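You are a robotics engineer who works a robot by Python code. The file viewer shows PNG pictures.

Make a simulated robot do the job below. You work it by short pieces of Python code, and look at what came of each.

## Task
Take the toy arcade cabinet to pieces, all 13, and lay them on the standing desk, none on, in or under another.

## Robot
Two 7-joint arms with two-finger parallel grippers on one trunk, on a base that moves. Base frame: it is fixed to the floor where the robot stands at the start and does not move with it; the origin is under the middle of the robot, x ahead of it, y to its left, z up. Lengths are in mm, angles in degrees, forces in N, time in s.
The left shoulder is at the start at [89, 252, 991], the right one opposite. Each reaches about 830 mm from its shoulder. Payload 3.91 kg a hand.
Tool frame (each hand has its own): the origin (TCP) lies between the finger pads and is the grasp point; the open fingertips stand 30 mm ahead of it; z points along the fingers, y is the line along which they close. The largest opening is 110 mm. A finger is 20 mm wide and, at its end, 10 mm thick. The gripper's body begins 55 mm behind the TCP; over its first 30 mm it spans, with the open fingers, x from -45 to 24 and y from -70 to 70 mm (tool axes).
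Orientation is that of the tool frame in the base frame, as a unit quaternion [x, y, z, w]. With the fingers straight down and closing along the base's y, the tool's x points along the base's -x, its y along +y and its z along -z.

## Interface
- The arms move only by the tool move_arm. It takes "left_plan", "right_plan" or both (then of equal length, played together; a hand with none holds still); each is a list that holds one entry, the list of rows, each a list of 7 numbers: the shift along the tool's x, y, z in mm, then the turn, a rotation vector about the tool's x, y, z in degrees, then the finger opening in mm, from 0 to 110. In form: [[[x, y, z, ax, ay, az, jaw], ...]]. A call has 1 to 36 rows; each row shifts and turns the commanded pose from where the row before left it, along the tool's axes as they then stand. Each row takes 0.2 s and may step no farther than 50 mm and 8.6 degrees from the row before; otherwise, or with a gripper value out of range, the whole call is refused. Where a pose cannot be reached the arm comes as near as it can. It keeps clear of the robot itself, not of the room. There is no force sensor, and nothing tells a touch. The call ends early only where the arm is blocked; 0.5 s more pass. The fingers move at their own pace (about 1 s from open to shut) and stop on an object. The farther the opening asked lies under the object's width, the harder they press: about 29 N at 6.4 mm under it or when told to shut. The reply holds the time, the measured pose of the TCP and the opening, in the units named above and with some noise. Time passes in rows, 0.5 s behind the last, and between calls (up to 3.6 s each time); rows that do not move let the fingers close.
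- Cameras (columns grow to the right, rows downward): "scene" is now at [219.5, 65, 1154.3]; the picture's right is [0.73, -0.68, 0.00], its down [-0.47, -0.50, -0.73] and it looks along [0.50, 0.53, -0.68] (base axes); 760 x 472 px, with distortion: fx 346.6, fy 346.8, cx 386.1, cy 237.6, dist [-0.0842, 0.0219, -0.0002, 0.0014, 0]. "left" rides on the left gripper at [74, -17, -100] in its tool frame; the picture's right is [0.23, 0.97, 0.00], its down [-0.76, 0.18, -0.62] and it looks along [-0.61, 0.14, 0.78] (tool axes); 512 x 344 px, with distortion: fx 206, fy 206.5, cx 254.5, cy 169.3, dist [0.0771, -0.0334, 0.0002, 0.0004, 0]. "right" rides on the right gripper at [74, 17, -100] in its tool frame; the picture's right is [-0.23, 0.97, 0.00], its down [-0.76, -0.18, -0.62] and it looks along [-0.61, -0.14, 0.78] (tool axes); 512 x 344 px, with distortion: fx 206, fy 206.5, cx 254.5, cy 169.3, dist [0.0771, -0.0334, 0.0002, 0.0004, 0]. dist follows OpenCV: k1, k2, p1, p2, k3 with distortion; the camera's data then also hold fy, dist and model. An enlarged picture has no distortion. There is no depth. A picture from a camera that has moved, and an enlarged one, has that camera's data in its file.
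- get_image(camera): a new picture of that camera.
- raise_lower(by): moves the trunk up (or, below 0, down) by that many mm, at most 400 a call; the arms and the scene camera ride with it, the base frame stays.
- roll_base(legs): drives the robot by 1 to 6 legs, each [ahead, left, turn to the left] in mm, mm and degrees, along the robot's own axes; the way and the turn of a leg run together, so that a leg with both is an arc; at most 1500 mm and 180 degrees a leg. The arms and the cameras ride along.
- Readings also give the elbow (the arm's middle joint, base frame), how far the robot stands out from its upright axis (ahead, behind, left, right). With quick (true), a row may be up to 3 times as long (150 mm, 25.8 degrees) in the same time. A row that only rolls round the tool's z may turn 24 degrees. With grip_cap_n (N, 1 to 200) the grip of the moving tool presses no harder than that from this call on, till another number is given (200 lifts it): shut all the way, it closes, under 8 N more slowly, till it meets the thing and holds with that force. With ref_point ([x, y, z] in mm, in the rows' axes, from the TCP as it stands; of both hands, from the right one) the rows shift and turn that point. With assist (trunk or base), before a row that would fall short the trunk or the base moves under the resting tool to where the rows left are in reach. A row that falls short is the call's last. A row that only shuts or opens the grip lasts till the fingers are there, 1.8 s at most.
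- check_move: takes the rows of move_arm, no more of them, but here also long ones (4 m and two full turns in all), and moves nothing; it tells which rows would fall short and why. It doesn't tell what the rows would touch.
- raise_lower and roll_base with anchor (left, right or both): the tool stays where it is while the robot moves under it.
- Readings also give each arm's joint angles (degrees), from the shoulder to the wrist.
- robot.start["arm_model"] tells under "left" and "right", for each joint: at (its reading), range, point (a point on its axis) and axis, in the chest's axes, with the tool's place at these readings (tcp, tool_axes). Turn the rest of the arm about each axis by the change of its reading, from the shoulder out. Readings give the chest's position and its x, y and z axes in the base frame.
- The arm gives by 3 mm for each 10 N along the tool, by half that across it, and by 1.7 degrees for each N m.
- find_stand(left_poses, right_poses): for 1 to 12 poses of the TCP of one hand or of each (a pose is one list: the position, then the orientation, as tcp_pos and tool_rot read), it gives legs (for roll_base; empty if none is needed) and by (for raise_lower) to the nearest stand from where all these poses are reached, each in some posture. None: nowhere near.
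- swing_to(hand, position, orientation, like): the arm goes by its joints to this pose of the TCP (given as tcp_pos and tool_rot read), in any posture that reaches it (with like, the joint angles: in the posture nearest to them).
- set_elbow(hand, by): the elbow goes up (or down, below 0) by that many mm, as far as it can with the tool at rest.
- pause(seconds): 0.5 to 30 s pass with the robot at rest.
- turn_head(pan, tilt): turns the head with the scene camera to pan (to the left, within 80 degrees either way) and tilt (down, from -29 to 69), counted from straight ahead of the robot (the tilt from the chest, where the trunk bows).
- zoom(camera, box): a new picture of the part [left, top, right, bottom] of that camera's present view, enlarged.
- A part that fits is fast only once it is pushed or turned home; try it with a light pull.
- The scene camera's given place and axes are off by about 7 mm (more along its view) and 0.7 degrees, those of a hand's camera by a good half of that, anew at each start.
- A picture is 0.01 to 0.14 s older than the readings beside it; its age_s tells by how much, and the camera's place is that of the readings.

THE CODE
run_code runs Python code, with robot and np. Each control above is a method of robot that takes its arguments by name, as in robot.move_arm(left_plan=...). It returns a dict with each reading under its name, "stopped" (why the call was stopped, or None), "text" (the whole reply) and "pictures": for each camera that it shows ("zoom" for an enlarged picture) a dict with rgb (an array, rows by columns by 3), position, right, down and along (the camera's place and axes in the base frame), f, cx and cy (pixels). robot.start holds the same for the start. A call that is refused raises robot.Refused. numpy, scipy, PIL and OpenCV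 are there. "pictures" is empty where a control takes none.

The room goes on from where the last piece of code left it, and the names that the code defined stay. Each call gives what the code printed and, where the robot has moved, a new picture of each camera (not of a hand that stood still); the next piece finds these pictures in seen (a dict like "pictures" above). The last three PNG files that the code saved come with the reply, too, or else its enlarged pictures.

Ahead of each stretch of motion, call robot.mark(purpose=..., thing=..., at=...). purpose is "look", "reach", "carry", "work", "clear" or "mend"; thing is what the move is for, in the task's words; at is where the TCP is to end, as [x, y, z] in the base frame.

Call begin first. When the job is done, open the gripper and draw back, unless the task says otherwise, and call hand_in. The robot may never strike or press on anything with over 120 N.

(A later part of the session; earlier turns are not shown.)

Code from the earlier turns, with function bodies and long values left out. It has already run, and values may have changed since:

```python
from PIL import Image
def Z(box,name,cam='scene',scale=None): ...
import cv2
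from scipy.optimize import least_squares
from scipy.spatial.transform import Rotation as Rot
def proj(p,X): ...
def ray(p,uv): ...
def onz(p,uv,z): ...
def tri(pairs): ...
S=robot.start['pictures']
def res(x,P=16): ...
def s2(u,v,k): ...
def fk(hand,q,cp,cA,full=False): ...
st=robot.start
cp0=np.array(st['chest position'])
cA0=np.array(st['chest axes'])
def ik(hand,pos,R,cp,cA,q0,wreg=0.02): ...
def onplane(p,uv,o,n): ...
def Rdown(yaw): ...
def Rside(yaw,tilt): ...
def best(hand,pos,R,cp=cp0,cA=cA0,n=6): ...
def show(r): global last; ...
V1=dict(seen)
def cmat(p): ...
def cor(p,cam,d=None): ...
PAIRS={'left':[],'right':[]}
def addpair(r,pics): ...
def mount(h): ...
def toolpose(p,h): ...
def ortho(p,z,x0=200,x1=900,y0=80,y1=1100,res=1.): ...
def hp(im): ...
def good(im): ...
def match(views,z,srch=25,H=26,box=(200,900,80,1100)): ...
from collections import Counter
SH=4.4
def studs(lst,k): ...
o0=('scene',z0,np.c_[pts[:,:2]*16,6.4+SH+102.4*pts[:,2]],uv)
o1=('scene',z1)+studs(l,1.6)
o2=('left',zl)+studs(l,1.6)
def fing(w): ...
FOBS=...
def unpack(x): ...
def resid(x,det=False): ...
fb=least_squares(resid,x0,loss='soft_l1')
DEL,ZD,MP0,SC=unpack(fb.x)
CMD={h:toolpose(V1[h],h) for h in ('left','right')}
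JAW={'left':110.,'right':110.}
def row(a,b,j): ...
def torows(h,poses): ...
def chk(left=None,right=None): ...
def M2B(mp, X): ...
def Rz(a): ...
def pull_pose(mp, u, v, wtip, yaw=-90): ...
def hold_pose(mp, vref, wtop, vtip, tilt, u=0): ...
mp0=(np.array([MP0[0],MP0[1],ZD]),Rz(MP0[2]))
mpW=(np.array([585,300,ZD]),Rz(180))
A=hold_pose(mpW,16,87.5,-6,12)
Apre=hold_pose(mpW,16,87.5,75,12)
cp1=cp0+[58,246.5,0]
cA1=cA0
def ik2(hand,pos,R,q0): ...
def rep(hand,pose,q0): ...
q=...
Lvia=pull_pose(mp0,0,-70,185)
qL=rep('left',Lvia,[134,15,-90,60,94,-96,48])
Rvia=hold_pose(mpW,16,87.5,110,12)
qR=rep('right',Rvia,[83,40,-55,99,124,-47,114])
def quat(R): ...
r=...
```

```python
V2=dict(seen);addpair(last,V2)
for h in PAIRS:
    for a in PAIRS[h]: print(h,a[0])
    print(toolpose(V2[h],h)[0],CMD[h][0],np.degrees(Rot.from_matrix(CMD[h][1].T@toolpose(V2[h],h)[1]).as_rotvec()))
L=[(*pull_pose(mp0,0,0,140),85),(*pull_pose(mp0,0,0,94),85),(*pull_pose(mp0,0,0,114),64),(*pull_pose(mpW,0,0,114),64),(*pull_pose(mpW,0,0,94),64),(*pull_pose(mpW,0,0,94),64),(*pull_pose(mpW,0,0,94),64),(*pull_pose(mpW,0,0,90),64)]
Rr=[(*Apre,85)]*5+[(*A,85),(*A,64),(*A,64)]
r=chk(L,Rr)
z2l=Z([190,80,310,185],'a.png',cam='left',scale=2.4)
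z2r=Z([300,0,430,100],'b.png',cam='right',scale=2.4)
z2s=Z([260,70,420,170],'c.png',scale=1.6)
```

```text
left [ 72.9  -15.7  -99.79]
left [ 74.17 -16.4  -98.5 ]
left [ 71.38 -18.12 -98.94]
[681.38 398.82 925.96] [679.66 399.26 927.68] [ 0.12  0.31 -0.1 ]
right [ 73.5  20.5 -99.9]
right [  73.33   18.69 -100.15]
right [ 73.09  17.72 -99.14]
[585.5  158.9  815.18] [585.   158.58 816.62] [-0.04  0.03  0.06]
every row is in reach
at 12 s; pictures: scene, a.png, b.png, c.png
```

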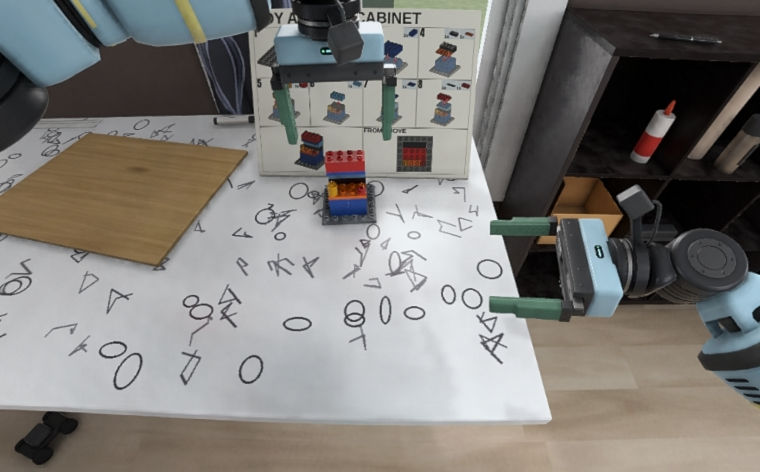

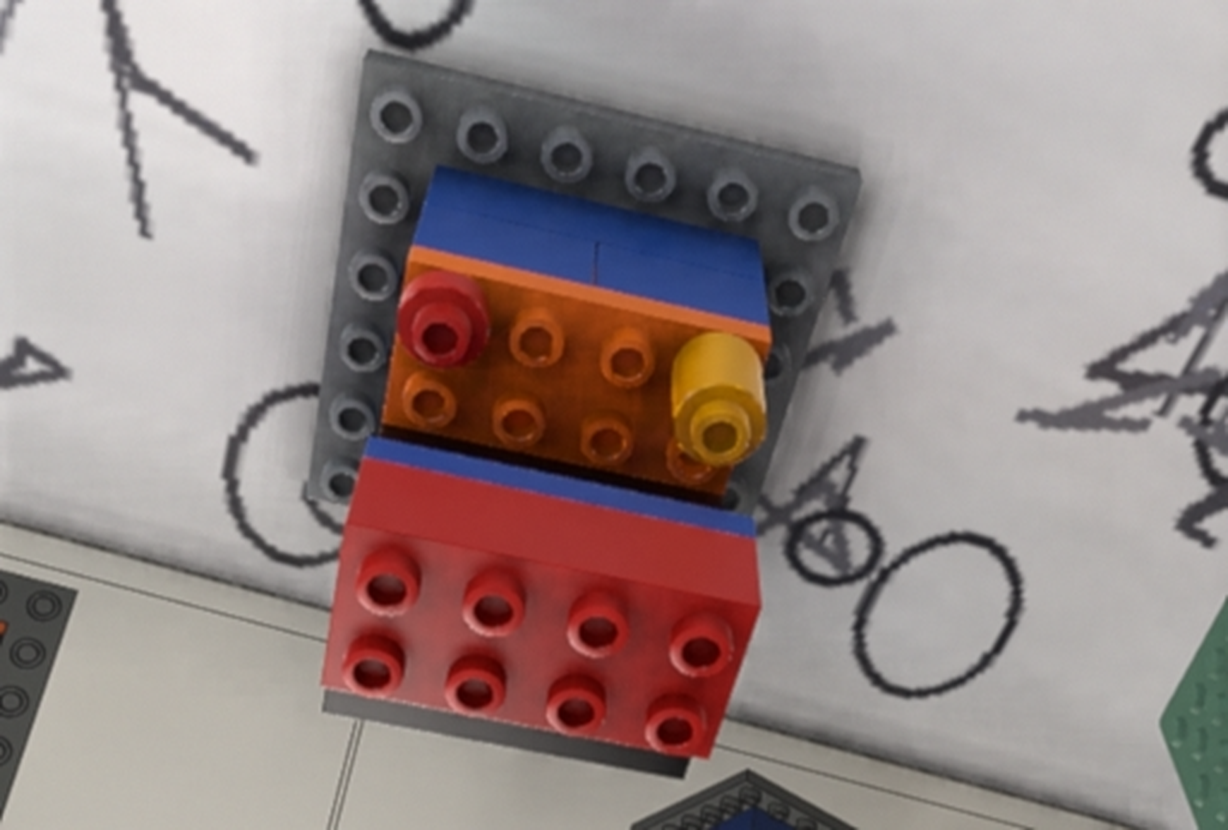

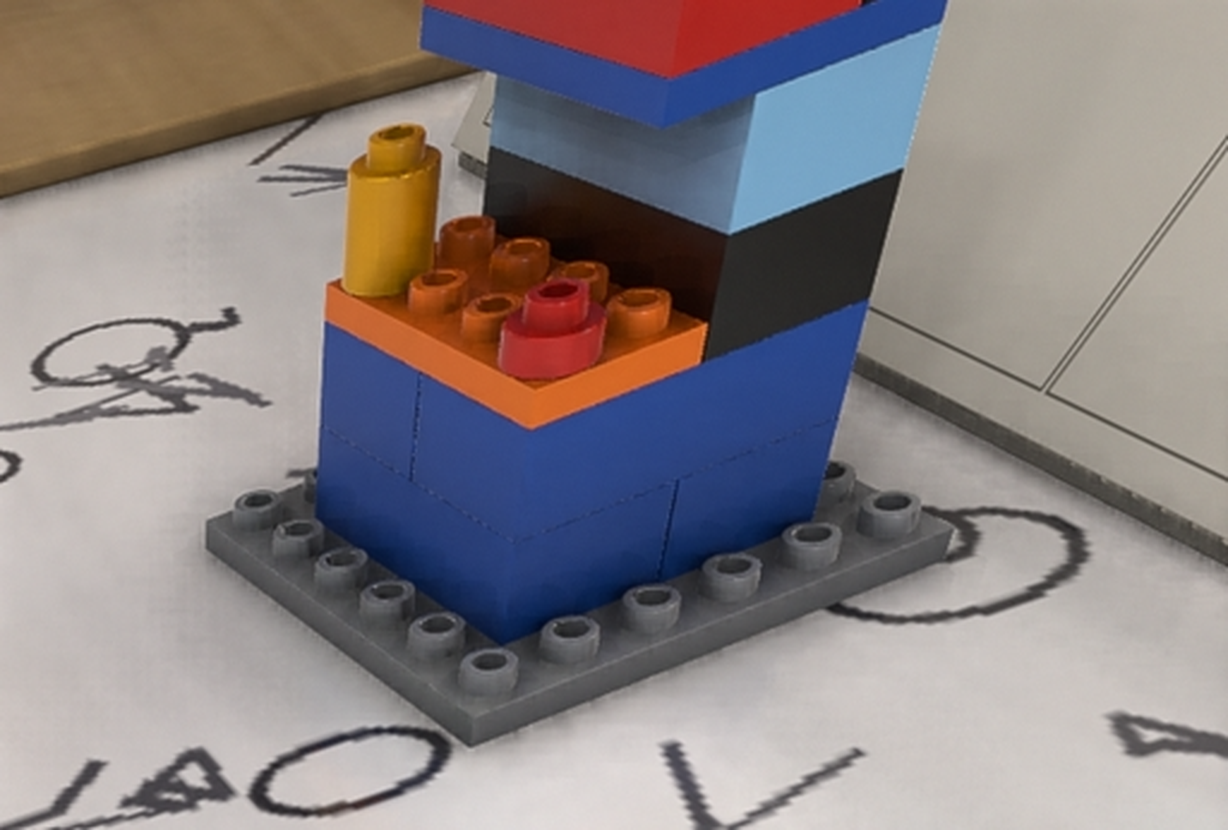

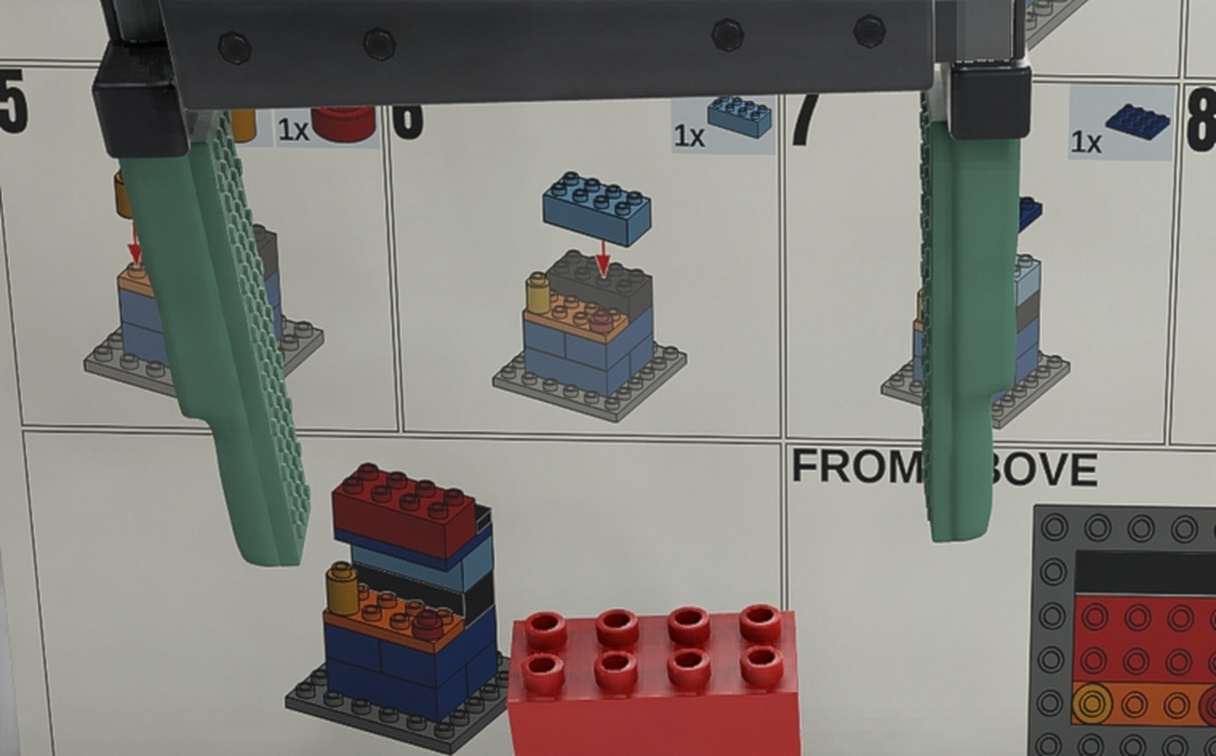

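```python
z2t=Z([470,200,600,330],'a.png',scale=2.0)
z2u=Z([620,170,760,330],'b.png',scale=1.6)
```

```text
at 12 s; pictures: a.png, b.png
```

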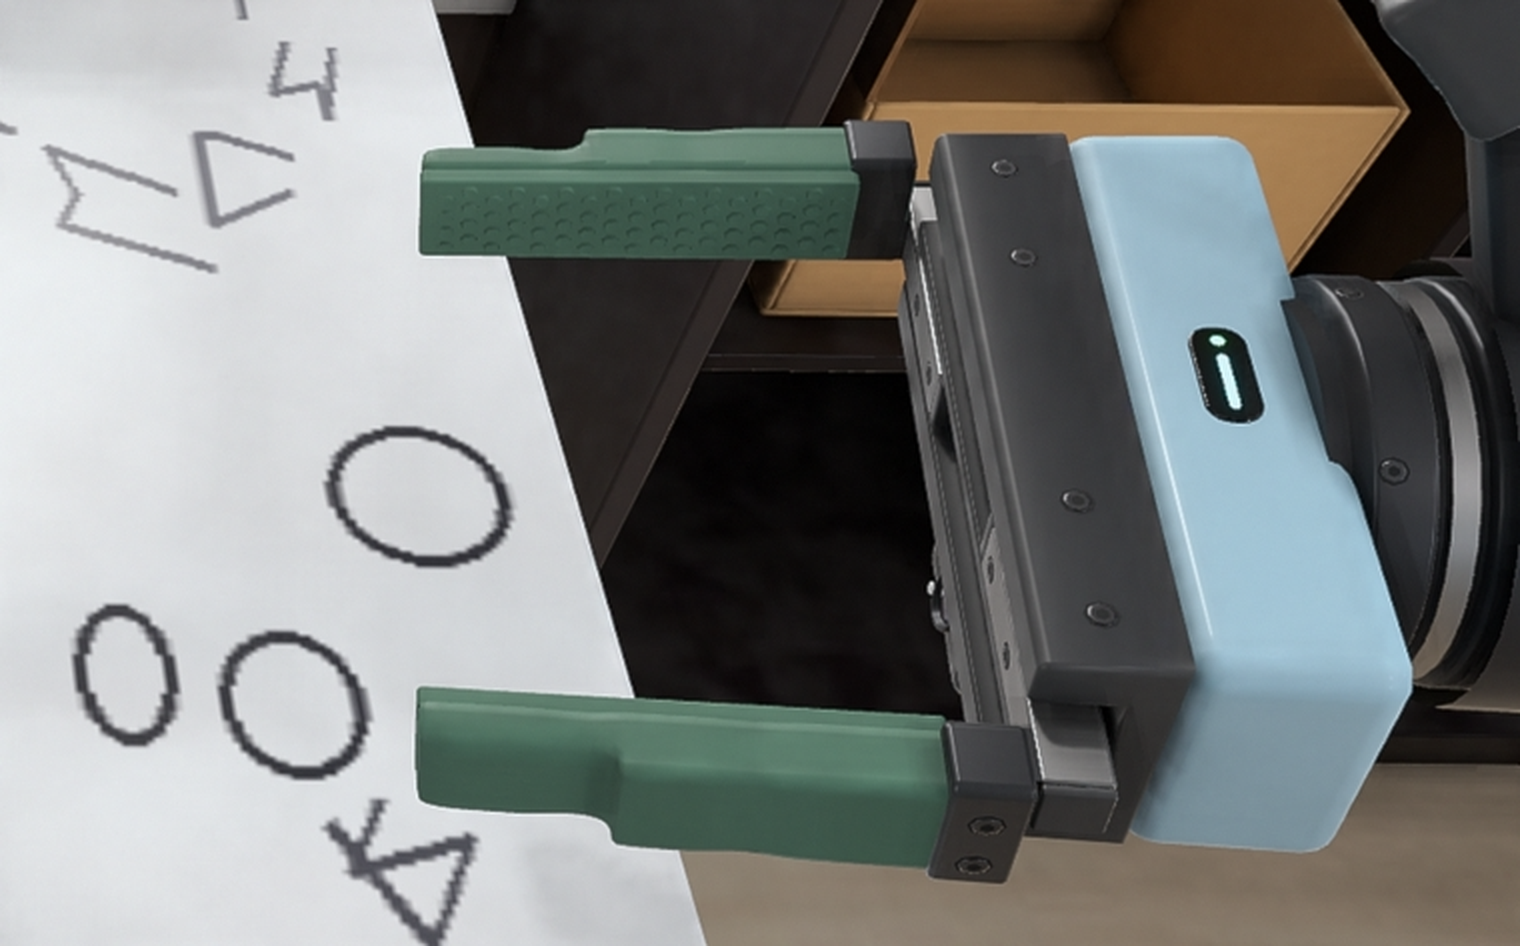

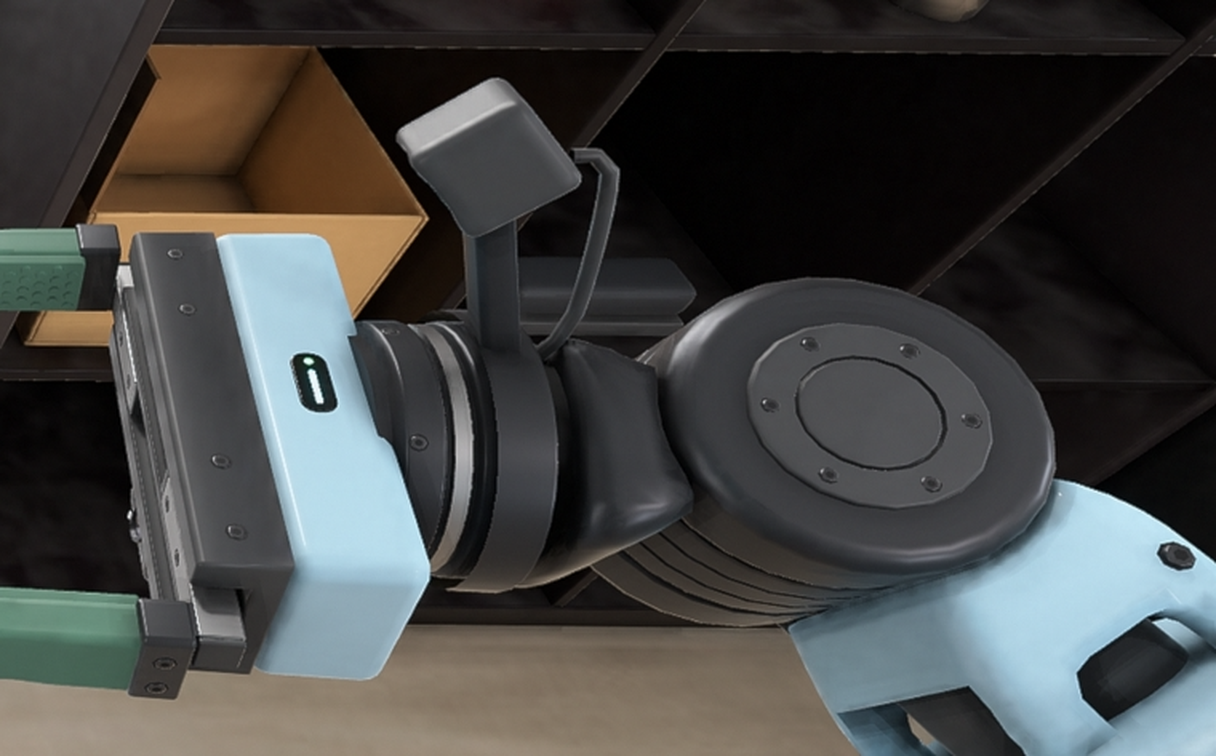

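```python
def withpose(p,pos,M):
    q=dict(p);q['position']=pos;q['right'],q['down'],q['along']=M.T;return q
def pert(pose,d): return pose[0]+pose[1]@d[:3],pose[1]@Rot.from_rotvec(np.radians(d[3:])).as_matrix()
def avgpose(ps): return np.mean([p[0] for p in ps],0),Rot.from_matrix(np.array([p[1] for p in ps])).mean().as_matrix()
def rd(r,h): return np.array(r[h+'_tcp_pos']),Rot.from_quat(r[h+'_tool_rot']).as_matrix()
r1={'left_tcp_pos':[380.05,665.15,1002.2],'left_tool_rot':[-0.002,1,0,0],'right_tcp_pos':[512.3,-98.2,1008.1],'right_tool_rot':[-0.002,1,-0.0005,0.001]}
# frames: name -> (cam, base pose)
FR={'s0':('scene',(S['scene']['position'],cmat(S['scene']))),'s1':('scene',(V1['scene']['position'],cmat(V1['scene']))),'s2':('scene',(V2['scene']['position'],cmat(V2['scene']))),
 'l0':('left',avgpose([rd(st,'left'),toolpose(S['left'],'left')])),'l1':('left',avgpose([rd(r1,'left'),toolpose(V1['left'],'left')])),'r1':('right',avgpose([rd(r1,'right'),toolpose(V1['right'],'right')])),
 'l2':('left',avgpose([rd(last,'left'),toolpose(V2['left'],'left'),CMD['left']])),'r2':('right',avgpose([rd(last,'right'),toolpose(V2['right'],'right'),CMD['right']]))}
names=list(FR)
views=[('scene',S['scene']),('scene',V1['scene']),('left',S['left']),('left',V1['left']),('right',V1['right']),('scene',V2['scene']),('left',V2['left']),('right',V2['right'])]
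vn=['s0','s1','l0','l1','r1','s2','l2','r2']
MT=match(views,ZD,srch=14);print(Counter((m[0],m[1]) for m in MT))
MG={k:(np.array([m[2] for m in MT if m[:2]==k]),np.array([m[3] for m in MT if m[:2]==k])) for k in set(m[:2] for m in MT)}
t=6.4+SH
l=[((40-16*i,-40,t),q) for i,q in enumerate([(395,119),(482,138),(567,158),(650,179),(732,199),(813,218)])]+[((40,16*i-24,t),q) for i,q in enumerate([(383,200),(372,277),(361,350),(351,420),(340,485)])]
l+=[((24-16*i,-8,108.8+SH),q) for i,q in enumerate([(386,588),(493,609),(598,631),(701,652)])]+[((24-16*i,8,108.8+SH),q) for i,q in enumerate([(372,672),(475,691),(576,710),(675,729)])]
l+=[((24,-24,57.6+SH),(440,336)),((8,-24,51.2+SH),(536,343)),((-8,-24,51.2+SH),(627,364)),((-24,-24,70.4+SH),(719,436)),((24,-8,51.2+SH),(428,404)),((8,-8,51.2+SH),(518,423)),((-8,-8,51.2+SH),(606,442)),((32,-32,51.2),(407,262)),((-32,-16,108.8),(760,607)),((-32,16,108.8),(709,757)),((32,16,108.8),(322,685))]
o3=('l2',z2l)+studs(l,2.4)
l=[((16*i-40,-40,t),q) for i,q in enumerate([(256,500),(297,529),(341,560),(387,593),(437,626),(489,661)])]+[((40,16*i-24,t),q) for i,q in enumerate([(570,628),(652,596),(733,565),(812,533),(891,501)])]
l+=[((-48,-48,6.4),(207,520)),((-48,-48,0),(206,547)),((48,-48,0),(472,746)),((48,-48,6.4),(474,714)),((48,48,6.4),(953,526)),((32,-32,44.8),(532,429)),((32,-32,51.2),(536,390)),((-32,-32,51.2),(328,283)),((32,0,64),(729,235)),((32,32,64),(903,169)),((32,32,44.8),(869,300)),((32,-16,83.2),(663,127)),((32,-16,89.6),(669,78)),((32,0,83.2),(756,94)),((-32,-16,83.2),(420,49)),((-24,-24,70.4+SH),(398,134)),((24,-24,57.6+SH),(558,291))]
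o4=('r2',z2r)+studs(l,2.4)
l=[((16*i-24,-8,108.8+SH),q) for i,q in enumerate([(542,665),(615,662),(688,660),(761,657)])]+[((16*i-24,8,108.8+SH),q) for i,q in enumerate([(545,623),(617,621),(688,618),(760,615)])]
o5=('s2',z2s)+studs(l,1.6)
OB=[('s0',)+o0[1:],('s1',)+o1[1:],('l0',)+o2[1:],o3,o4,o5]
FO=[('l1','l1')+FOBS[0][1:],('r1','r1')+FOBS[1][1:],
    ('s2','l2',z2s)+studs([((10,55,30),(299,565)),((10,-55,30),(933,542))],1.6),
    ('s2','r2',z2t)+studs([((10,55,30),(421,177)),((-10,55,30),(420,254)),((10,-55,30),(418,688))],2.0)]
MN={'scene':(np.zeros(3),np.eye(3)),'left':mount('left'),'right':mount('right')}
def comp(a,b): return a[0]+a[1]@b[0],a[1]@b[1]
def inv(a): return -a[1].T@a[0],a[1].T
def resid2(x,det=False):
    D={'scene':x[0:6],'left':x[6:12],'right':x[12:18]};zd=x[18];mp=x[19:22];sc,dsh,ftz,fe,fw=x[22:27];N=x[27:].reshape(-1,6)
    F={n:pert(FR[n][1],N[i]) for i,n in enumerate(names)}
    CP={n:comp(F[n],pert(MN[FR[n][0]],D[FR[n][0]])) for n in names}
    C=[withpose(p,*CP[n]) for n,(c,p) in zip(vn,views)]
    R=[np.concatenate([((onz(C[i],a,zd)-onz(C[j],b,zd))[:,:2]/1.0).ravel() for (i,j),(a,b) in MG.items()])]
    Rm=Rz(mp[2]);a=[]
    for n,p,X,u in OB:
        X=X.copy(); isst=np.abs((X[:,2]-SH)/6.4-np.round((X[:,2]-SH)/6.4))<.01; X[isst,2]+=dsh
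        a.append(((proj(withpose(p,*CP[n]),np.array([mp[0],mp[1],zd])+sc*X@Rm.T)-u)*np.linalg.norm(p['position']-[mp[0],mp[1],zd])/p['f']/0.3).ravel())
    R.append(np.concatenate(a));a=[]
    for n,hn,p,X,u in FO:
        X=X+np.c_[np.sign(X[:,0])*fw,np.sign(X[:,1])*fe,np.full(len(X),ftz)]; W=M2B(F[hn],X)
        a.append(((proj(withpose(p,*CP[n]),W)-u)*np.linalg.norm(W[0]-CP[n][0])/p['f']/0.25).ravel())
    R.append(np.concatenate(a))
    R.append(np.r_[D['scene']/[5,5,8,.6,.6,.6],D['left']/[3,3,4,.4,.4,.4],D['right']/[3,3,4,.4,.4,.4],ftz/1.5,fe/1,fw/1])
    R.append((N/[.7,.7,.7,.1,.1,.1]).ravel())
    if det: return R,F,CP
    return np.concatenate(R)
x0=np.r_[fb.x[:23],np.zeros(4),np.zeros(6*len(names))]
f2=least_squares(resid2,x0,loss='soft_l1',f_scale=2);x=f2.x
print(x[:18].reshape(3,6),x[18:27],x[22]*16,x[27:].reshape(-1,6));RR,F,CP=resid2(x,True);print([np.sqrt((r**2).mean()) for r in RR]);print(RR[2].reshape(-1,2)*.25)
```

```text
Counter({(1, 5): 104, (1, 2): 76, (0, 1): 70, (0, 5): 67, (1, 3): 66, (2, 3): 65, (0, 2): 64, (0, 3): 60, (3, 5): 55, (1, 7): 51, (2, 5): 49, (5, 7): 49, (0, 7): 39, (1, 4): 25, (2, 7): 25, (4, 5): 25, (1, 6): 24, (3, 7): 23, (5, 6): 21, (0, 6): 16, (6, 7): 16, (2, 6): 9, (4, 7): 9, (4, 6): 8, (0, 4): 6, (3, 4): 6, (3, 6): 4, (2, 4): 2})
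[[ 1.98 -0.59  6.35 -0.17  0.63  0.12]
 [ 1.06 -5.61 -1.2  -0.07  0.15 -0.34]
 [ 1.44  1.82  0.23  0.07  0.69 -0.21]] [710.5  750.06 419.78 -74.51   1.    -0.91  -0.63   1.    -0.35] 15.935264743245746 [[ 0.33 -0.11  0.31 -0.01  0.03 -0.03]
 [-0.04  0.28 -0.03  0.02 -0.02  0.02]
 [-0.25 -0.17 -0.23 -0.02  0.01  0.01]
 [-0.09  0.59  0.27  0.16  0.    0.04]
 [ 0.16 -0.45 -0.24  0.01 -0.04 -0.01]
 [ 0.09 -0.07  0.02  0.03 -0.01 -0.02]
 [ 0.16 -0.29 -0.03 -0.09  0.03 -0.08]
 [ 0.17 -0.03 -0.1  -0.04  0.02 -0.04]]
[np.float64(0.2924639875704079), np.float64(1.2272367457529971), np.float64(0.9509678708227671), np.float64(0.7504009117284179), np.float64(0.4080880201557235)]
[[ 0.23 -0.13]
 [ 0.12  0.13]
 [ 0.02 -0.26]
 [-0.18  0.07]
 [-0.19  0.18]
 [-0.17  0.19]
 [ 0.15  0.07]
 [ 0.02 -0.09]
 [-0.08 -0.3 ]
 [ 0.27  0.06]
 [ 0.04  0.76]
 [-0.07 -0.29]
 [-0.25 -0.43]]
at 12 s; pictures: none, as the robot has not moved
```

```python
MC={c:pert(MN[c],x[6*i:6*i+6]) for i,c in enumerate(('scene','left','right'))}
ZD=x[18]; mp0=(np.array([x[19],x[20],ZD]),Rz(x[21])); SH=3.5
from scipy.spatial.transform import Slerp
def path(h,wps,jaw=None,speed=45,blend=20,n=None,jf=(0,.7),rot=7.5,nmin=2):
    """smooth rows through waypoints (pos,R); corners are rounded; ease in and out"""
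    W=[CMD[h]]+list(wps); P=np.array([w[0] for w in W]); RS=Rot.from_matrix(np.array([w[1] for w in W]))
    seg=[max(np.linalg.norm(P[i+1]-P[i]),np.degrees((RS[i].inv()*RS[i+1]).magnitude())*speed/rot,1e-3) for i in range(len(W)-1)]
    s=np.r_[0,np.cumsum(seg)]; Lt=s[-1]; sl=Slerp(s,RS)
    def pos(t):
        lin=lambda t:np.array([np.interp(t,s,P[:,k]) for k in range(3)])
        for i in range(1,len(W)-1):
            b=min(blend,seg[i-1]/2,seg[i]/2)
            if abs(t-s[i])<b:
                a=(t-s[i]+b)/(2*b); return (1-a)**2*lin(s[i]-b)+2*a*(1-a)*P[i]+a*a*lin(s[i]+b)
        return lin(t)
    def prof(n):
        v=np.minimum(1,np.minimum((np.arange(n)+.7)/2.2,(n-np.arange(n)-.45)/3.0)); return np.cumsum(v)/v.sum()
    if n is None:
        n=nmin
        while np.diff(np.r_[0,prof(n)]).max()*Lt>speed: n+=1
    j0=JAW[h]; j1=j0 if jaw is None else jaw; out=[]
    for i,a in enumerate(prof(n)):
        t=min(a*Lt,Lt); k=np.clip(((i+1)/n-jf[0])/(jf[1]-jf[0]),0,1)
        out.append((pos(t),sl(t).as_matrix(),j1 if k>0 else j0))
    return out
def still(h,jaw=None,n=1,pose=None):
    pose=pose or CMD[h]; return [(pose[0],pose[1],JAW[h] if jaw is None else jaw)]*n
LOG=[]
def go(left=None,right=None,quiet=False,**kw):
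    global last
    pl={'left':left,'right':right}; pl={h:list(v) for h,v in pl.items() if v}
    n=max(len(v) for v in pl.values())
    for h in pl: pl[h]+= [pl[h][-1]]*(n-len(pl[h]))
    r=robot.move_arm(**{h+'_plan':[torows(h,v)] for h,v in pl.items()},**kw); last=r
    for h,v in pl.items(): CMD[h]=v[-1][:2];JAW[h]=v[-1][2]
    LOG.append((dict(CMD),r))
    s='t=%.1f stopped=%s'%(r['clock'],r['stopped'])
    for h in ('left','right'):
        p,R=rd(r,h); pf,Rf=fk(h,r[h+'_joint angles'],cp1,cA1)
        s+='\n  %s err %s rot %s fk-err %s fk-rot %s w %.1f'%(h,p-CMD[h][0],np.degrees(Rot.from_matrix(R@CMD[h][1].T).as_rotvec()),pf-CMD[h][0],np.degrees(Rot.from_matrix(Rf@CMD[h][1].T).as_rotvec()),r[h+'_width'])
    if not quiet or r['stopped']: print(s)
    if r['stopped'] or 'short' in r['text']: print(r['text']); raise RuntimeError('stopped')
    return r
def mark(purpose,thing,pose): robot.mark(purpose=purpose,thing=thing,at=[round(float(v),1) for v in pose[0]])
G=pull_pose(mp0,0,3,95)
rows=path('left',[pull_pose(mp0,0,3,140),G],jaw=82,speed=32)
print(len(rows),[((r[0]-mp0[0])@mp0[1]).round(0).tolist() for r in rows])
mark('reach','toy arcade cabinet',G)
r=go(left=rows); print(r['pictures'].keys())
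```

```text
7 [[1.0, -65.0, 212.0], [1.0, -46.0, 201.0], [0.0, -22.0, 185.0], [0.0, -1.0, 168.0], [0.0, 3.0, 145.0], [0.0, 3.0, 130.0], [0.0, 3.0, 125.0]]
t=13.9 stopped=None
  left err [-0.45 -0.38 -0.3 ] rot [-0.11 -0.02  0.14] fk-err [ 2.19 -1.27 -5.02] fk-rot [-0.16  0.11 -0.09] w 82.0
  right err [-0.2  -0.48  0.18] rot [0.12 0.06 0.05] fk-err [-0.25 -0.66 -4.46] fk-rot [ 0.05  0.21 -0.27] w 110.1
dict_keys([])
at 14 s; pictures: scene, left
```

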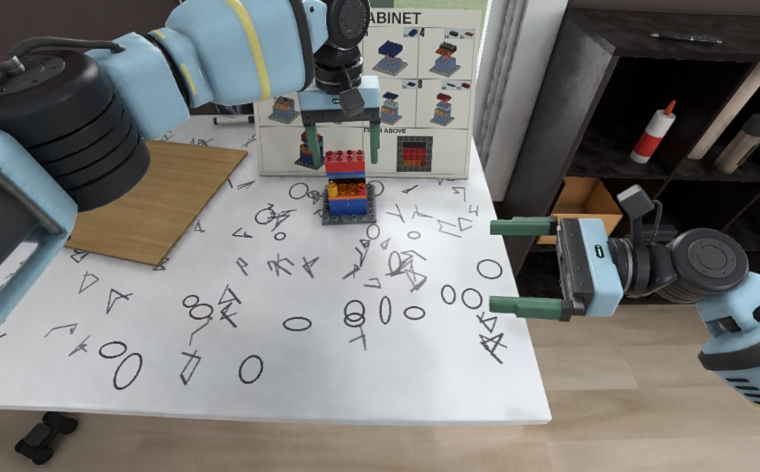

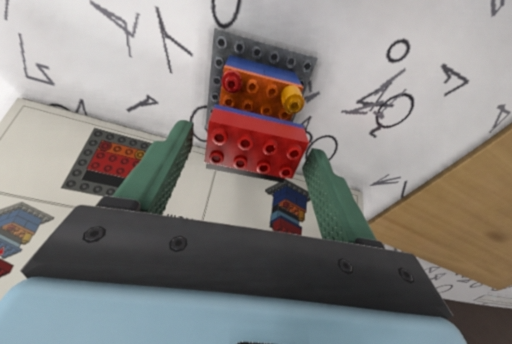

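```python
PC={'base':(-48,48,-48,48,0,6.4,'g'),'L1f':(-32,32,-32,0,6.4,25.6,'b'),'L1b':(-32,32,0,32,6.4,25.6,'b'),'L2l':(-32,0,-32,32,25.6,44.8,'b'),'L2r':(0,32,-32,32,25.6,44.8,'b'),
 'orange':(-32,32,-32,0,44.8,51.2,'o'),'black':(-32,32,0,32,44.8,64,'k'),'lblue':(-32,32,0,32,64,83.2,'l'),'bplate':(-32,32,-16,32,83.2,89.6,'b'),'red':(-32,32,-16,16,89.6,108.8,'r'),'tile':(-32,32,16,32,89.6,96,'k'),
 'yellow':(-31.7,-16.3,-31.7,-16.3,51.2,70.4,'x'),'button':(16.3,31.7,-31.7,-16.3,51.2,57.6,'x')}
present=set(PC)
def boxes():
    B=[];C=[]
    for n in sorted(present):
        b=PC[n];B.append([[b[0],b[2],b[4]],[b[1],b[3],b[5]]]);C.append(b[6])
        if n!='tile':
            for u in np.arange(round(b[0]/16)*16+8,b[1],16):
                for v in np.arange(round(b[2]/16)*16+8,b[3],16): B.append([[u-4.7,v-4.7,b[5]],[u+4.7,v+4.7,b[5]+SH]]);C.append('x')
    return np.array(B,float),np.array(C)
def handboxes(w):
    B=[[[-26,-72,-130],[26,72,-53]],[[-45,-45,-260],[90,45,-100]]]
    for s in (-1,1):
        B.append([[-11.5,min(s*(w/2-.5),s*(w/2+12)),-2],[11.5,max(s*(w/2-.5),s*(w/2+12)),31]]);B.append([[-12,min(s*(w/2-.5),s*(w/2+17)),-56],[12,max(s*(w/2-.5),s*(w/2+17)),2]])
    return np.array(B,float)
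def cast(o,D,B):
    D=np.where(np.abs(D)<1e-9,1e-9,D); t0=(B[None,:,0]-o)/D[:,None];t1=(B[None,:,1]-o)/D[:,None]
    tn=np.minimum(t0,t1);tf=np.maximum(t0,t1).min(2); ax=tn.argmax(2);tn=tn.max(2)
    tn=np.where((tn<tf)&(tn>0),tn,np.inf); i=tn.argmin(1);k=np.arange(len(D)); return tn[k,i],i,ax[k,i]
def edgepts(step=1.5):
    X=[];T=[]
    for n in present:
        b=PC[n]
        if b[6]=='x': continue
        lo=np.array(b[0:6:2],float)+[.1,.1,0];hi=np.array(b[1:6:2],float)-[.1,.1,0]
        for a in range(3):
            o=[k for k in range(3) if k!=a]
            for p in (lo,hi):
                for q in (lo,hi):
                    for s in np.arange(lo[a]+1.5,hi[a]-1.4,step):
                        x=np.zeros(3);x[a]=s;x[o[0]]=p[o[0]];x[o[1]]=q[o[1]];X.append(x);T.append(np.eye(3)[a])
    X=np.array(X);T=np.array(T);_,i=np.unique(np.c_[np.round(X/.8),T],axis=0,return_index=True);return X[i],T[i]
def visible(p,mp,hands):
    X,T=edgepts();B,C=boxes();o=(p['position']-mp[0])@mp[1]
    d=X-o;L=np.linalg.norm(d,axis=1);n=np.cross(d,T);n/=np.linalg.norm(n,axis=1)[:,None]
    ok=cast(o,d/L[:,None],B)[0]>L-1.5;ids=[]
    for s in (-1,1):
        dd=d+s*.9*n;dd/=np.linalg.norm(dd,axis=1)[:,None];t,i,ax=cast(o,dd,B)
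        ids.append(np.where(np.isinf(t),'none',np.char.add(C[i],ax.astype(str))));ok&=np.isinf(t)|(C[i]!='x')
        for (hp_,w) in hands:
            oh=(p['position']-hp_[0])@hp_[1];dh=(d+s*1.5*n)@mp[1].T@hp_[1];dh/=np.linalg.norm(dh,axis=1)[:,None]
            ok&=cast(oh,dh,handboxes(w))[0]>L+2
    ok&=ids[0]!=ids[1]
    uv=proj(p,M2B(mp,X));H,W=p['rgb'].shape[:2];ok&=(uv[:,0]>6)&(uv[:,0]<W-7)&(uv[:,1]>6)&(uv[:,1]<H-7)
    return X[ok],T[ok]
from scipy.ndimage import map_coordinates
def fitmodel(pics,mp,hands,sched=(3,2,1.2,.8,.6),tiltsig=5,zsig=50):
    m0=mp
    for Rmm in sched:
        obs=[]
        for p in pics:
            X,T=visible(p,mp,hands)
            if len(X)==0: continue
            W=M2B(mp,X);uv=proj(p,W);tt=proj(p,M2B(mp,X+T*.5))-uv;nn=np.c_[-tt[:,1],tt[:,0]];nn/=np.linalg.norm(nn,axis=1)[:,None]
            k=p['f']/np.mean((W-p['position'])@p['along']);im=cv2.GaussianBlur(np.sqrt(p['rgb'].astype(np.float32)/255),(0,0),1.0)
            ss=np.arange(-Rmm*k-1,Rmm*k+1.01,.25);Q=uv[:,None]+ss[None,:,None]*nn[:,None]
            tg=np.c_[nn[:,1],-nn[:,0]]
            v=sum(np.stack([map_coordinates(im[...,c],[Q[...,1]+e*tg[:,1:],Q[...,0]+e*tg[:,:1]],order=1,mode='nearest') for c in range(3)],-1) for e in (-2,0,2))/3
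            g=np.linalg.norm(v[:,4:]-v[:,:-4],axis=2);sm=ss[2:-2];j=(g*np.exp(-.3*(sm/(Rmm*k))**2)).argmax(1);gm=g[np.arange(len(j)),j]
            ok=(gm>.012)&(j>0)&(j<len(sm)-1)
            obs.append((p,X[ok],(uv+sm[j][:,None]*nn)[ok],nn[ok],k,np.minimum(1,gm[ok]/.04)))
        def mk(d): return mp[0]+d[:3],Rot.from_rotvec(np.radians(d[3:])).as_matrix()@mp[1]
        def r(d):
            m=mk(d);return np.concatenate([((proj(p,M2B(m,X))-q)*nn).sum(1)/k*w/.15 for p,X,q,nn,k,w in obs]+[np.degrees(m[1][:2,2]-m0[1][:2,2])/tiltsig,[(m[0][2]-m0[0][2])/zsig]])
        f=least_squares(r,np.zeros(6),loss='cauchy',f_scale=max(1,Rmm*1.5));mp=mk(f.x)
    return mp,(len(f.fun),round(float(np.median(np.abs(f.fun))*.15),3))
def overlay(p,mp,hands,name,scale=2):
    im=cv2.resize(p['rgb'],None,fx=scale,fy=scale,interpolation=cv2.INTER_CUBIC)
    X,T=visible(p,mp,hands)
    if len(X):
        for q in (proj(p,M2B(mp,X))+.5)*scale-.5: cv2.circle(im,(int(round(q[0])),int(round(q[1]))),1,(0,255,0),-1)
    for hp_,w in hands:
        for s in (-1,1):
            W=M2B(hp_,[(10,s*(w/2+1),-10),(10,s*(w/2+1),30),(-10,s*(w/2+1),30),(-10,s*(w/2+1),-10)])
            if ((W-p['position'])@p['along']).min()>10: cv2.polylines(im,[np.round((proj(p,W)+.5)*scale-.5).astype(np.int32)],False,(255,0,255),1)
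    Image.fromarray(im).save(name)
SIZE={'scene':(760,472),'left':(512,344),'right':(512,344)}
def campose(cam,p):
    if cam=='scene': return comp((p['position'],cmat(p)),MC['scene'])
    return comp(TP[cam],MC[cam])
TP={}
def upd():
    for h in ('left','right'):
        p=robot.get_image(camera=h)['pictures'][h]; TP[h]=avgpose([rd(last,h),toolpose(p,h)])
def hands(): return [(TP[h],last[h+'_width']) for h in ('left','right')]
def shot(cam,W,pad=8):
    p=robot.get_image(camera=cam)['pictures'][cam];uv=proj(withpose(p,*campose(cam,p)),W);w,h=SIZE[cam]
    box=[max(0,uv[:,0].min()-pad),max(0,uv[:,1].min()-pad),min(w,uv[:,0].max()+pad),min(h,uv[:,1].max()+pad)]
    z=robot.zoom(camera=cam,box=[int(round(b)) for b in box])['pictures']['zoom'];return withpose(z,*campose(cam,z))
def corners(mp,names=None):
    return M2B(mp,[(b[i],b[2+j],b[4+k]) for b in [PC[n] for n in (names or present)] for i in (0,1) for j in (0,1) for k in (0,1)])
def desc(mp): return 'pos %s tilt %s yaw %.2f'%(mp[0],np.degrees(mp[1][:2,2]),np.degrees(np.arctan2(mp[1][1,0],mp[1][0,0]))%360)
def rel(h,mp):
    t=comp(inv(mp),TP[h]);return 'tip centre in model %s x %s y %s z %s'%(t[0]+30*t[1][:,2],*[np.round(t[1][:,i],3).tolist() for i in range(3)])
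def look(mp,cams=('left','right','scene'),**kw):
    upd();out={}
    for c,nm in zip(cams,'abc'):
        p=shot(c,corners(mp));m,q=fitmodel([p],mp,hands(),**kw);out[c]=(m,p);overlay(p,m,hands(),nm+'.png',2 if c!='scene' else 1.5)
        print(c,desc(m),q)
        for h in (('left','right') if c=='scene' else (c,)): print('    ',h,rel(h,m))
    return out
o=look(mp0,('left','scene'))
```

```text
left pos [749.52 420.18 709.38] tilt [0.15 0.  ] yaw 285.55 (593, 0.09)
     left tip centre in model [ 0.81  3.87 95.49] x [0.001, -1.0, -0.002] y [-1.0, -0.001, -0.003] z [0.003, 0.002, -1.0]
scene pos [750.94 419.92 708.24] tilt [0.4  0.15] yaw 285.65 (656, 0.073)
     left tip centre in model [ 0.31  2.09 96.64] x [-0.001, -1.0, -0.007] y [-1.0, 0.001, -0.001] z [0.001, 0.007, -1.0]
     right tip centre in model [ 178.86 -223.02  100.02] x [-0.198, 0.049, 0.979] y [0.27, 0.963, 0.007] z [-0.942, 0.265, -0.204]
at 14 s; pictures: a.png, b.png
```

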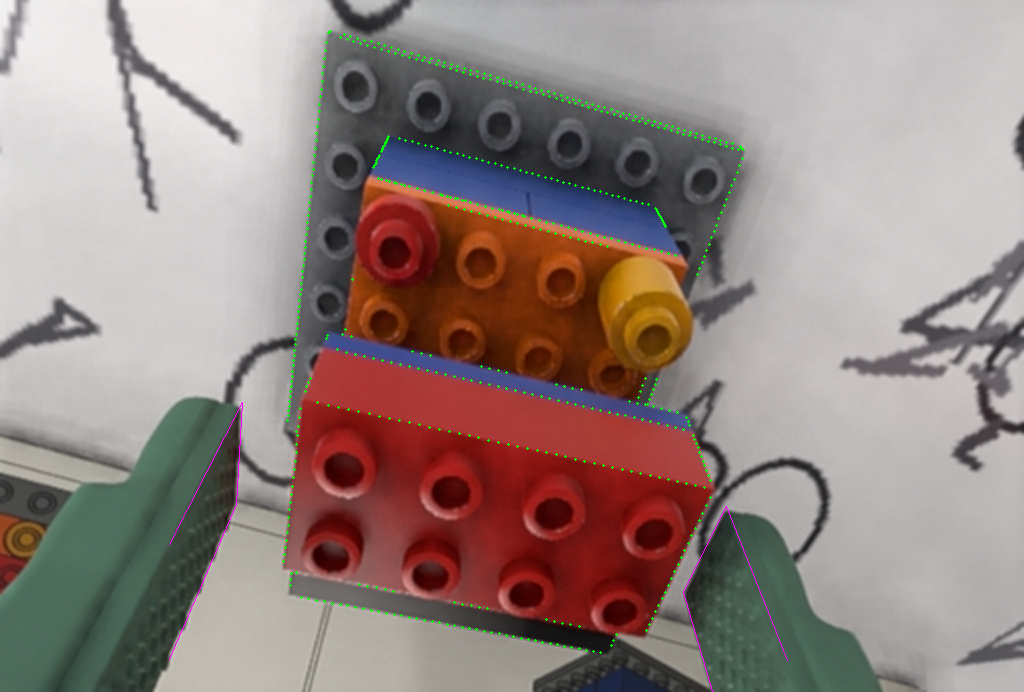

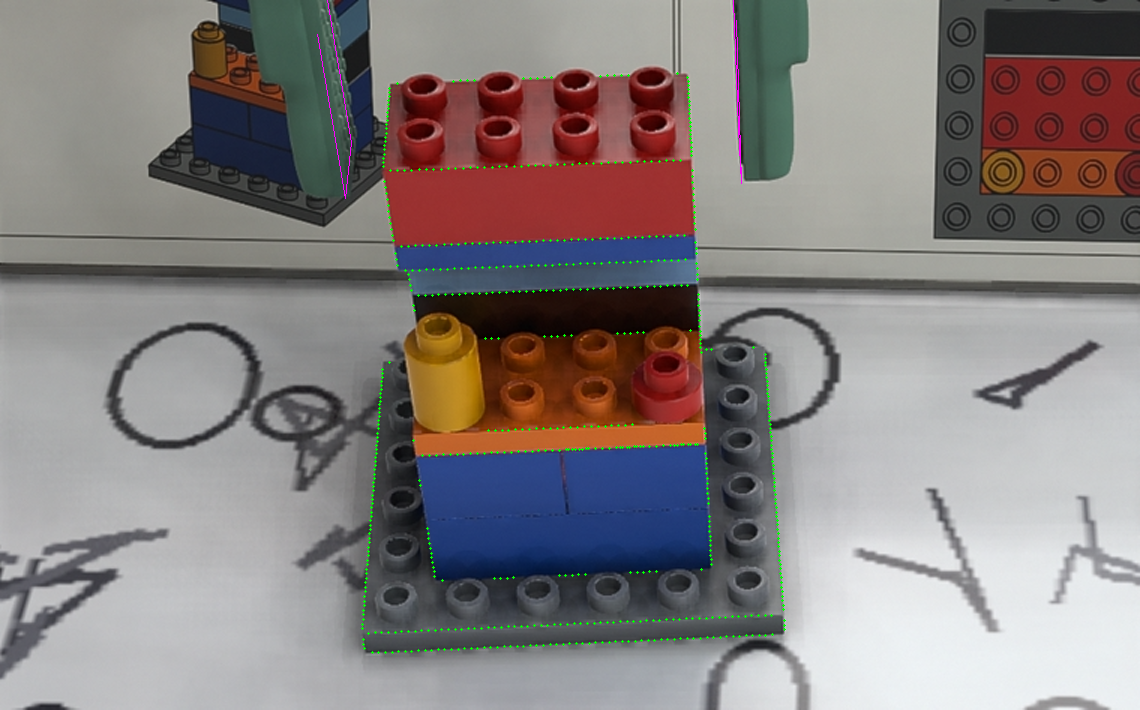

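```python
mark('carry','toy arcade cabinet',pull_pose(mpW,0,3,95))
r=go(left=still('left',55))
mpW=(np.array([585,300,ZD]),Rz(180))
def up(pose,dz): return (pose[0]+[0,0,dz],pose[1])
G0=CMD['left'];G1=pull_pose(mpW,0,3,95)
assert 59<r['left_width']<66
a=(G0[0]+[-6,-3,22],G0[1])
rows=path('left',[a,up(G1,22),G1],speed=40,blend=14,rot=8)
print(len(rows))
r=go(left=rows)
o=look(mpW)
```

```text
t=14.4 stopped=None
  left err [-0.45 -0.18 -0.4 ] rot [-0.11 -0.02  0.14] fk-err [ 2.36 -0.99 -5.02] fk-rot [-0.08  0.06 -0.09] w 62.5
  right err [-0.2  -0.38  0.08] rot [0.12 0.06 0.05] fk-err [-0.25 -0.66 -4.46] fk-rot [ 0.05  0.21 -0.27] w 110.1
17
t=18.2 stopped=None
  left err [ 0.5 -0.8  0.7] rot [-0.08 -0.08  0.  ] fk-err [-0.05 -0.07 -3.33] fk-rot [-0.04  0.23 -0.31] w 62.5
  right err [-0.1  -0.38 -0.12] rot [ 0.18  0.1  -0.13] fk-err [ 0.01 -1.03 -3.42] fk-rot [ 0.04  0.14 -0.37] w 110.1
left pos [585.66 300.6  710.27] tilt [-0.09 -0.04] yaw 179.92 (546, 0.087)
     left tip centre in model [-0.09  3.83 95.46] x [0.001, -1.0, -0.001] y [-1.0, -0.001, -0.001] z [0.001, 0.001, -1.0]
right pos [585.19 302.15 709.17] tilt [-0.05  0.76] yaw 179.87 (655, 0.092)
     right tip centre in model [ -0.48 115.59  99.05] x [-0.002, -0.193, 0.981] y [-1.0, -0.001, -0.002] z [0.001, -0.981, -0.193]
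scene pos [586.09 301.02 708.76] tilt [0.1  0.12] yaw 179.95 (573, 0.075)
     left tip centre in model [ 0.68  4.53 96.96] x [0.0, -1.0, 0.002] y [-1.0, -0.0, 0.002] z [-0.002, -0.002, -1.0]
     right tip centre in model [  0.86 113.34 100.74] x [0.0, -0.204, 0.979] y [-1.0, 0.001, 0.001] z [-0.001, -0.979, -0.204]
at 18 s; pictures: scene, left, a.png, b.png, c.png
```

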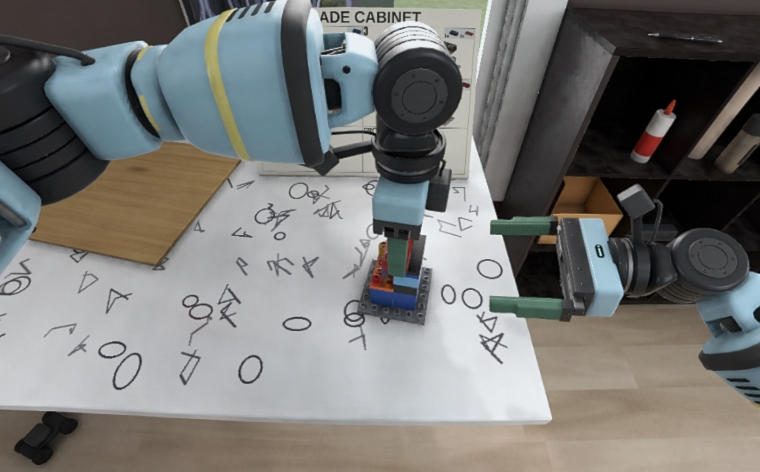

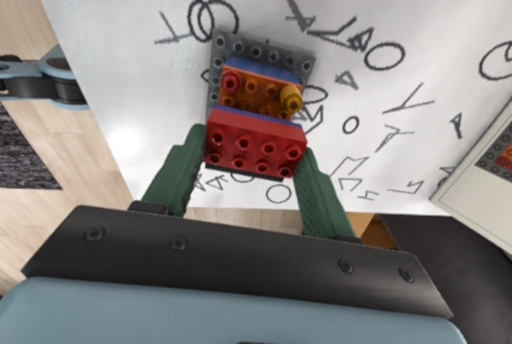

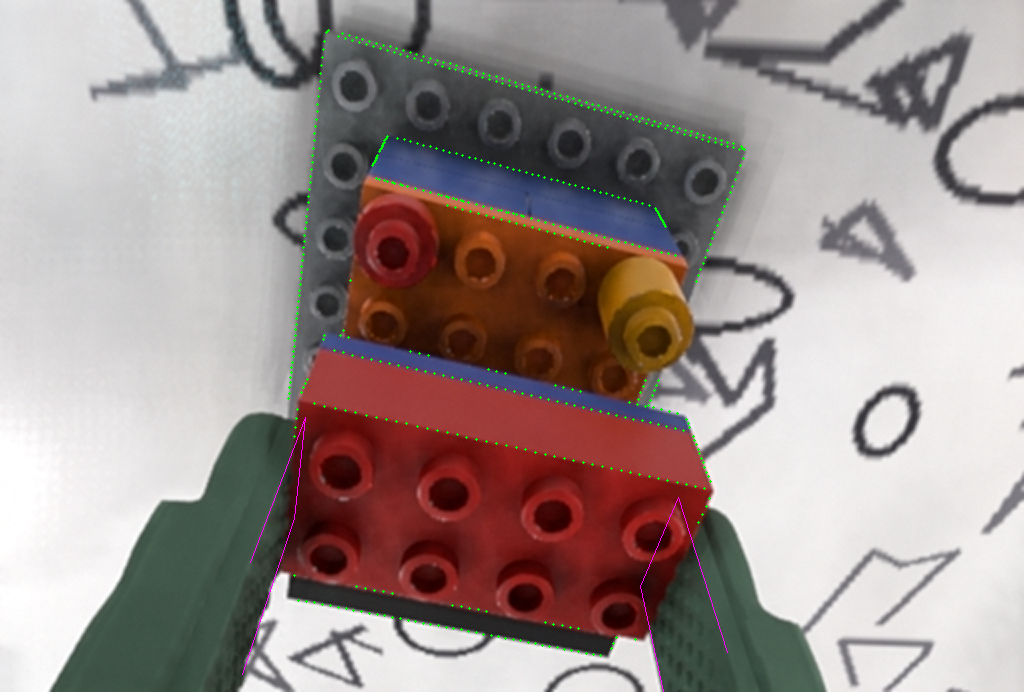

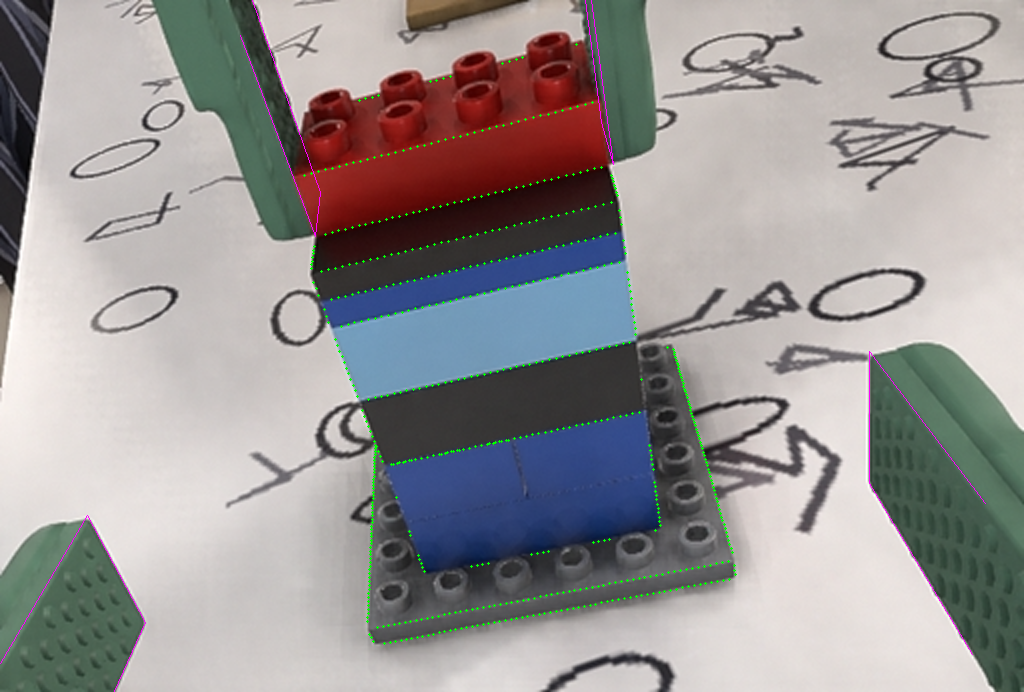

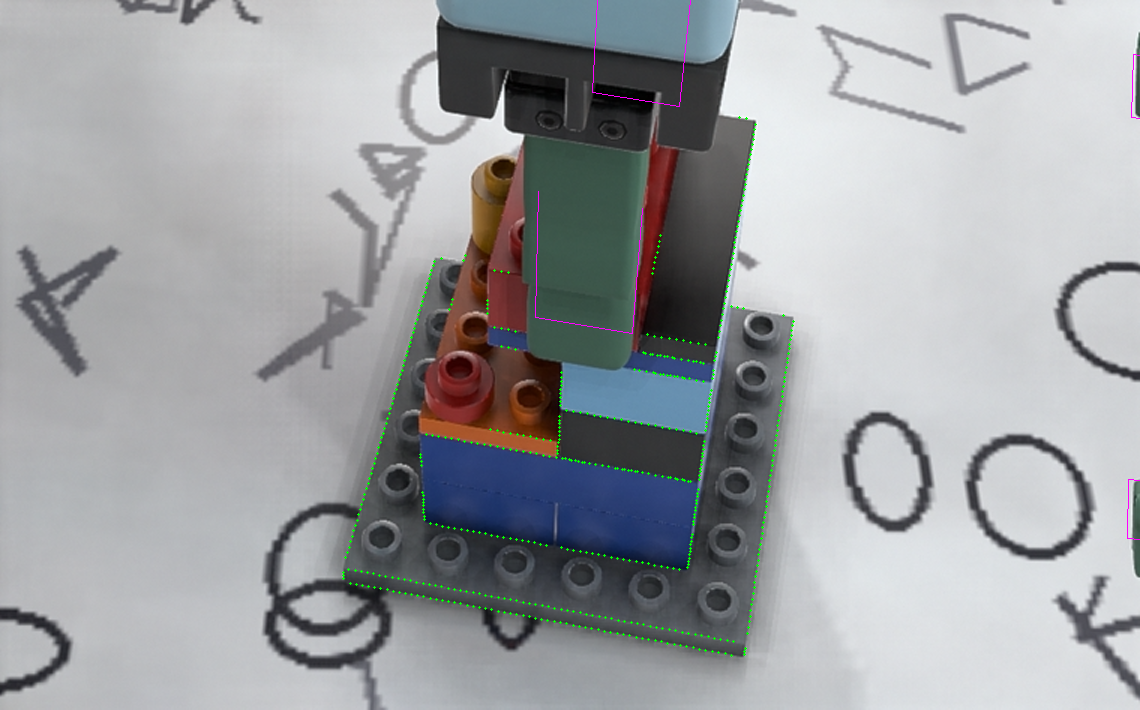

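```python
mp=(np.array([585.4,301,709.6]),Rz(179.9))
A=hold_pose(mp,16,87.6,-5,12)
mark('reach','blue plate of the cabinet (to hold it)',A)
r=go(right=path('right',[A],jaw=76,speed=35))
o=look(mp)
```

```text
t=19.8 stopped=None
  left err [ 0.5 -1.   0.8] rot [-0.08 -0.08  0.  ] fk-err [ 0.49 -0.48  0.14] fk-rot [-0.16 -0.01 -0.12] w 62.5
  right err [ 0.35 -0.98  0.81] rot [0.12 0.06 0.15] fk-err [-0.44 -0.17  1.99] fk-rot [ 0.11  0.05 -0.2 ] w 75.9
left pos [585.66 300.48 710.5 ] tilt [-0.04 -0.02] yaw 179.93 (535, 0.098)
     left tip centre in model [-0.02  3.93 95.34] x [0.001, -1.0, -0.001] y [-1.0, -0.001, -0.0] z [0.0, 0.001, -1.0]
right pos [586.07 300.72 709.96] tilt [-0.09  0.44] yaw 179.96 (311, 0.065)
     right tip centre in model [-0.   -2.23 74.65] x [-0.002, -0.2, 0.98] y [-1.0, 0.0, -0.002] z [0.0, -0.98, -0.2]
scene pos [586.21 300.79 708.81] tilt [0.13 0.14] yaw 180.06 (420, 0.07)
     left tip centre in model [ 0.84  4.52 97.02] x [-0.001, -1.0, 0.002] y [-1.0, 0.001, 0.003] z [-0.003, -0.002, -1.0]
     right tip centre in model [ 0.42 -2.55 75.79] x [0.002, -0.205, 0.979] y [-1.0, 0.002, 0.002] z [-0.002, -0.979, -0.205]
at 20 s; pictures: scene, right, a.png, b.png, c.png
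```

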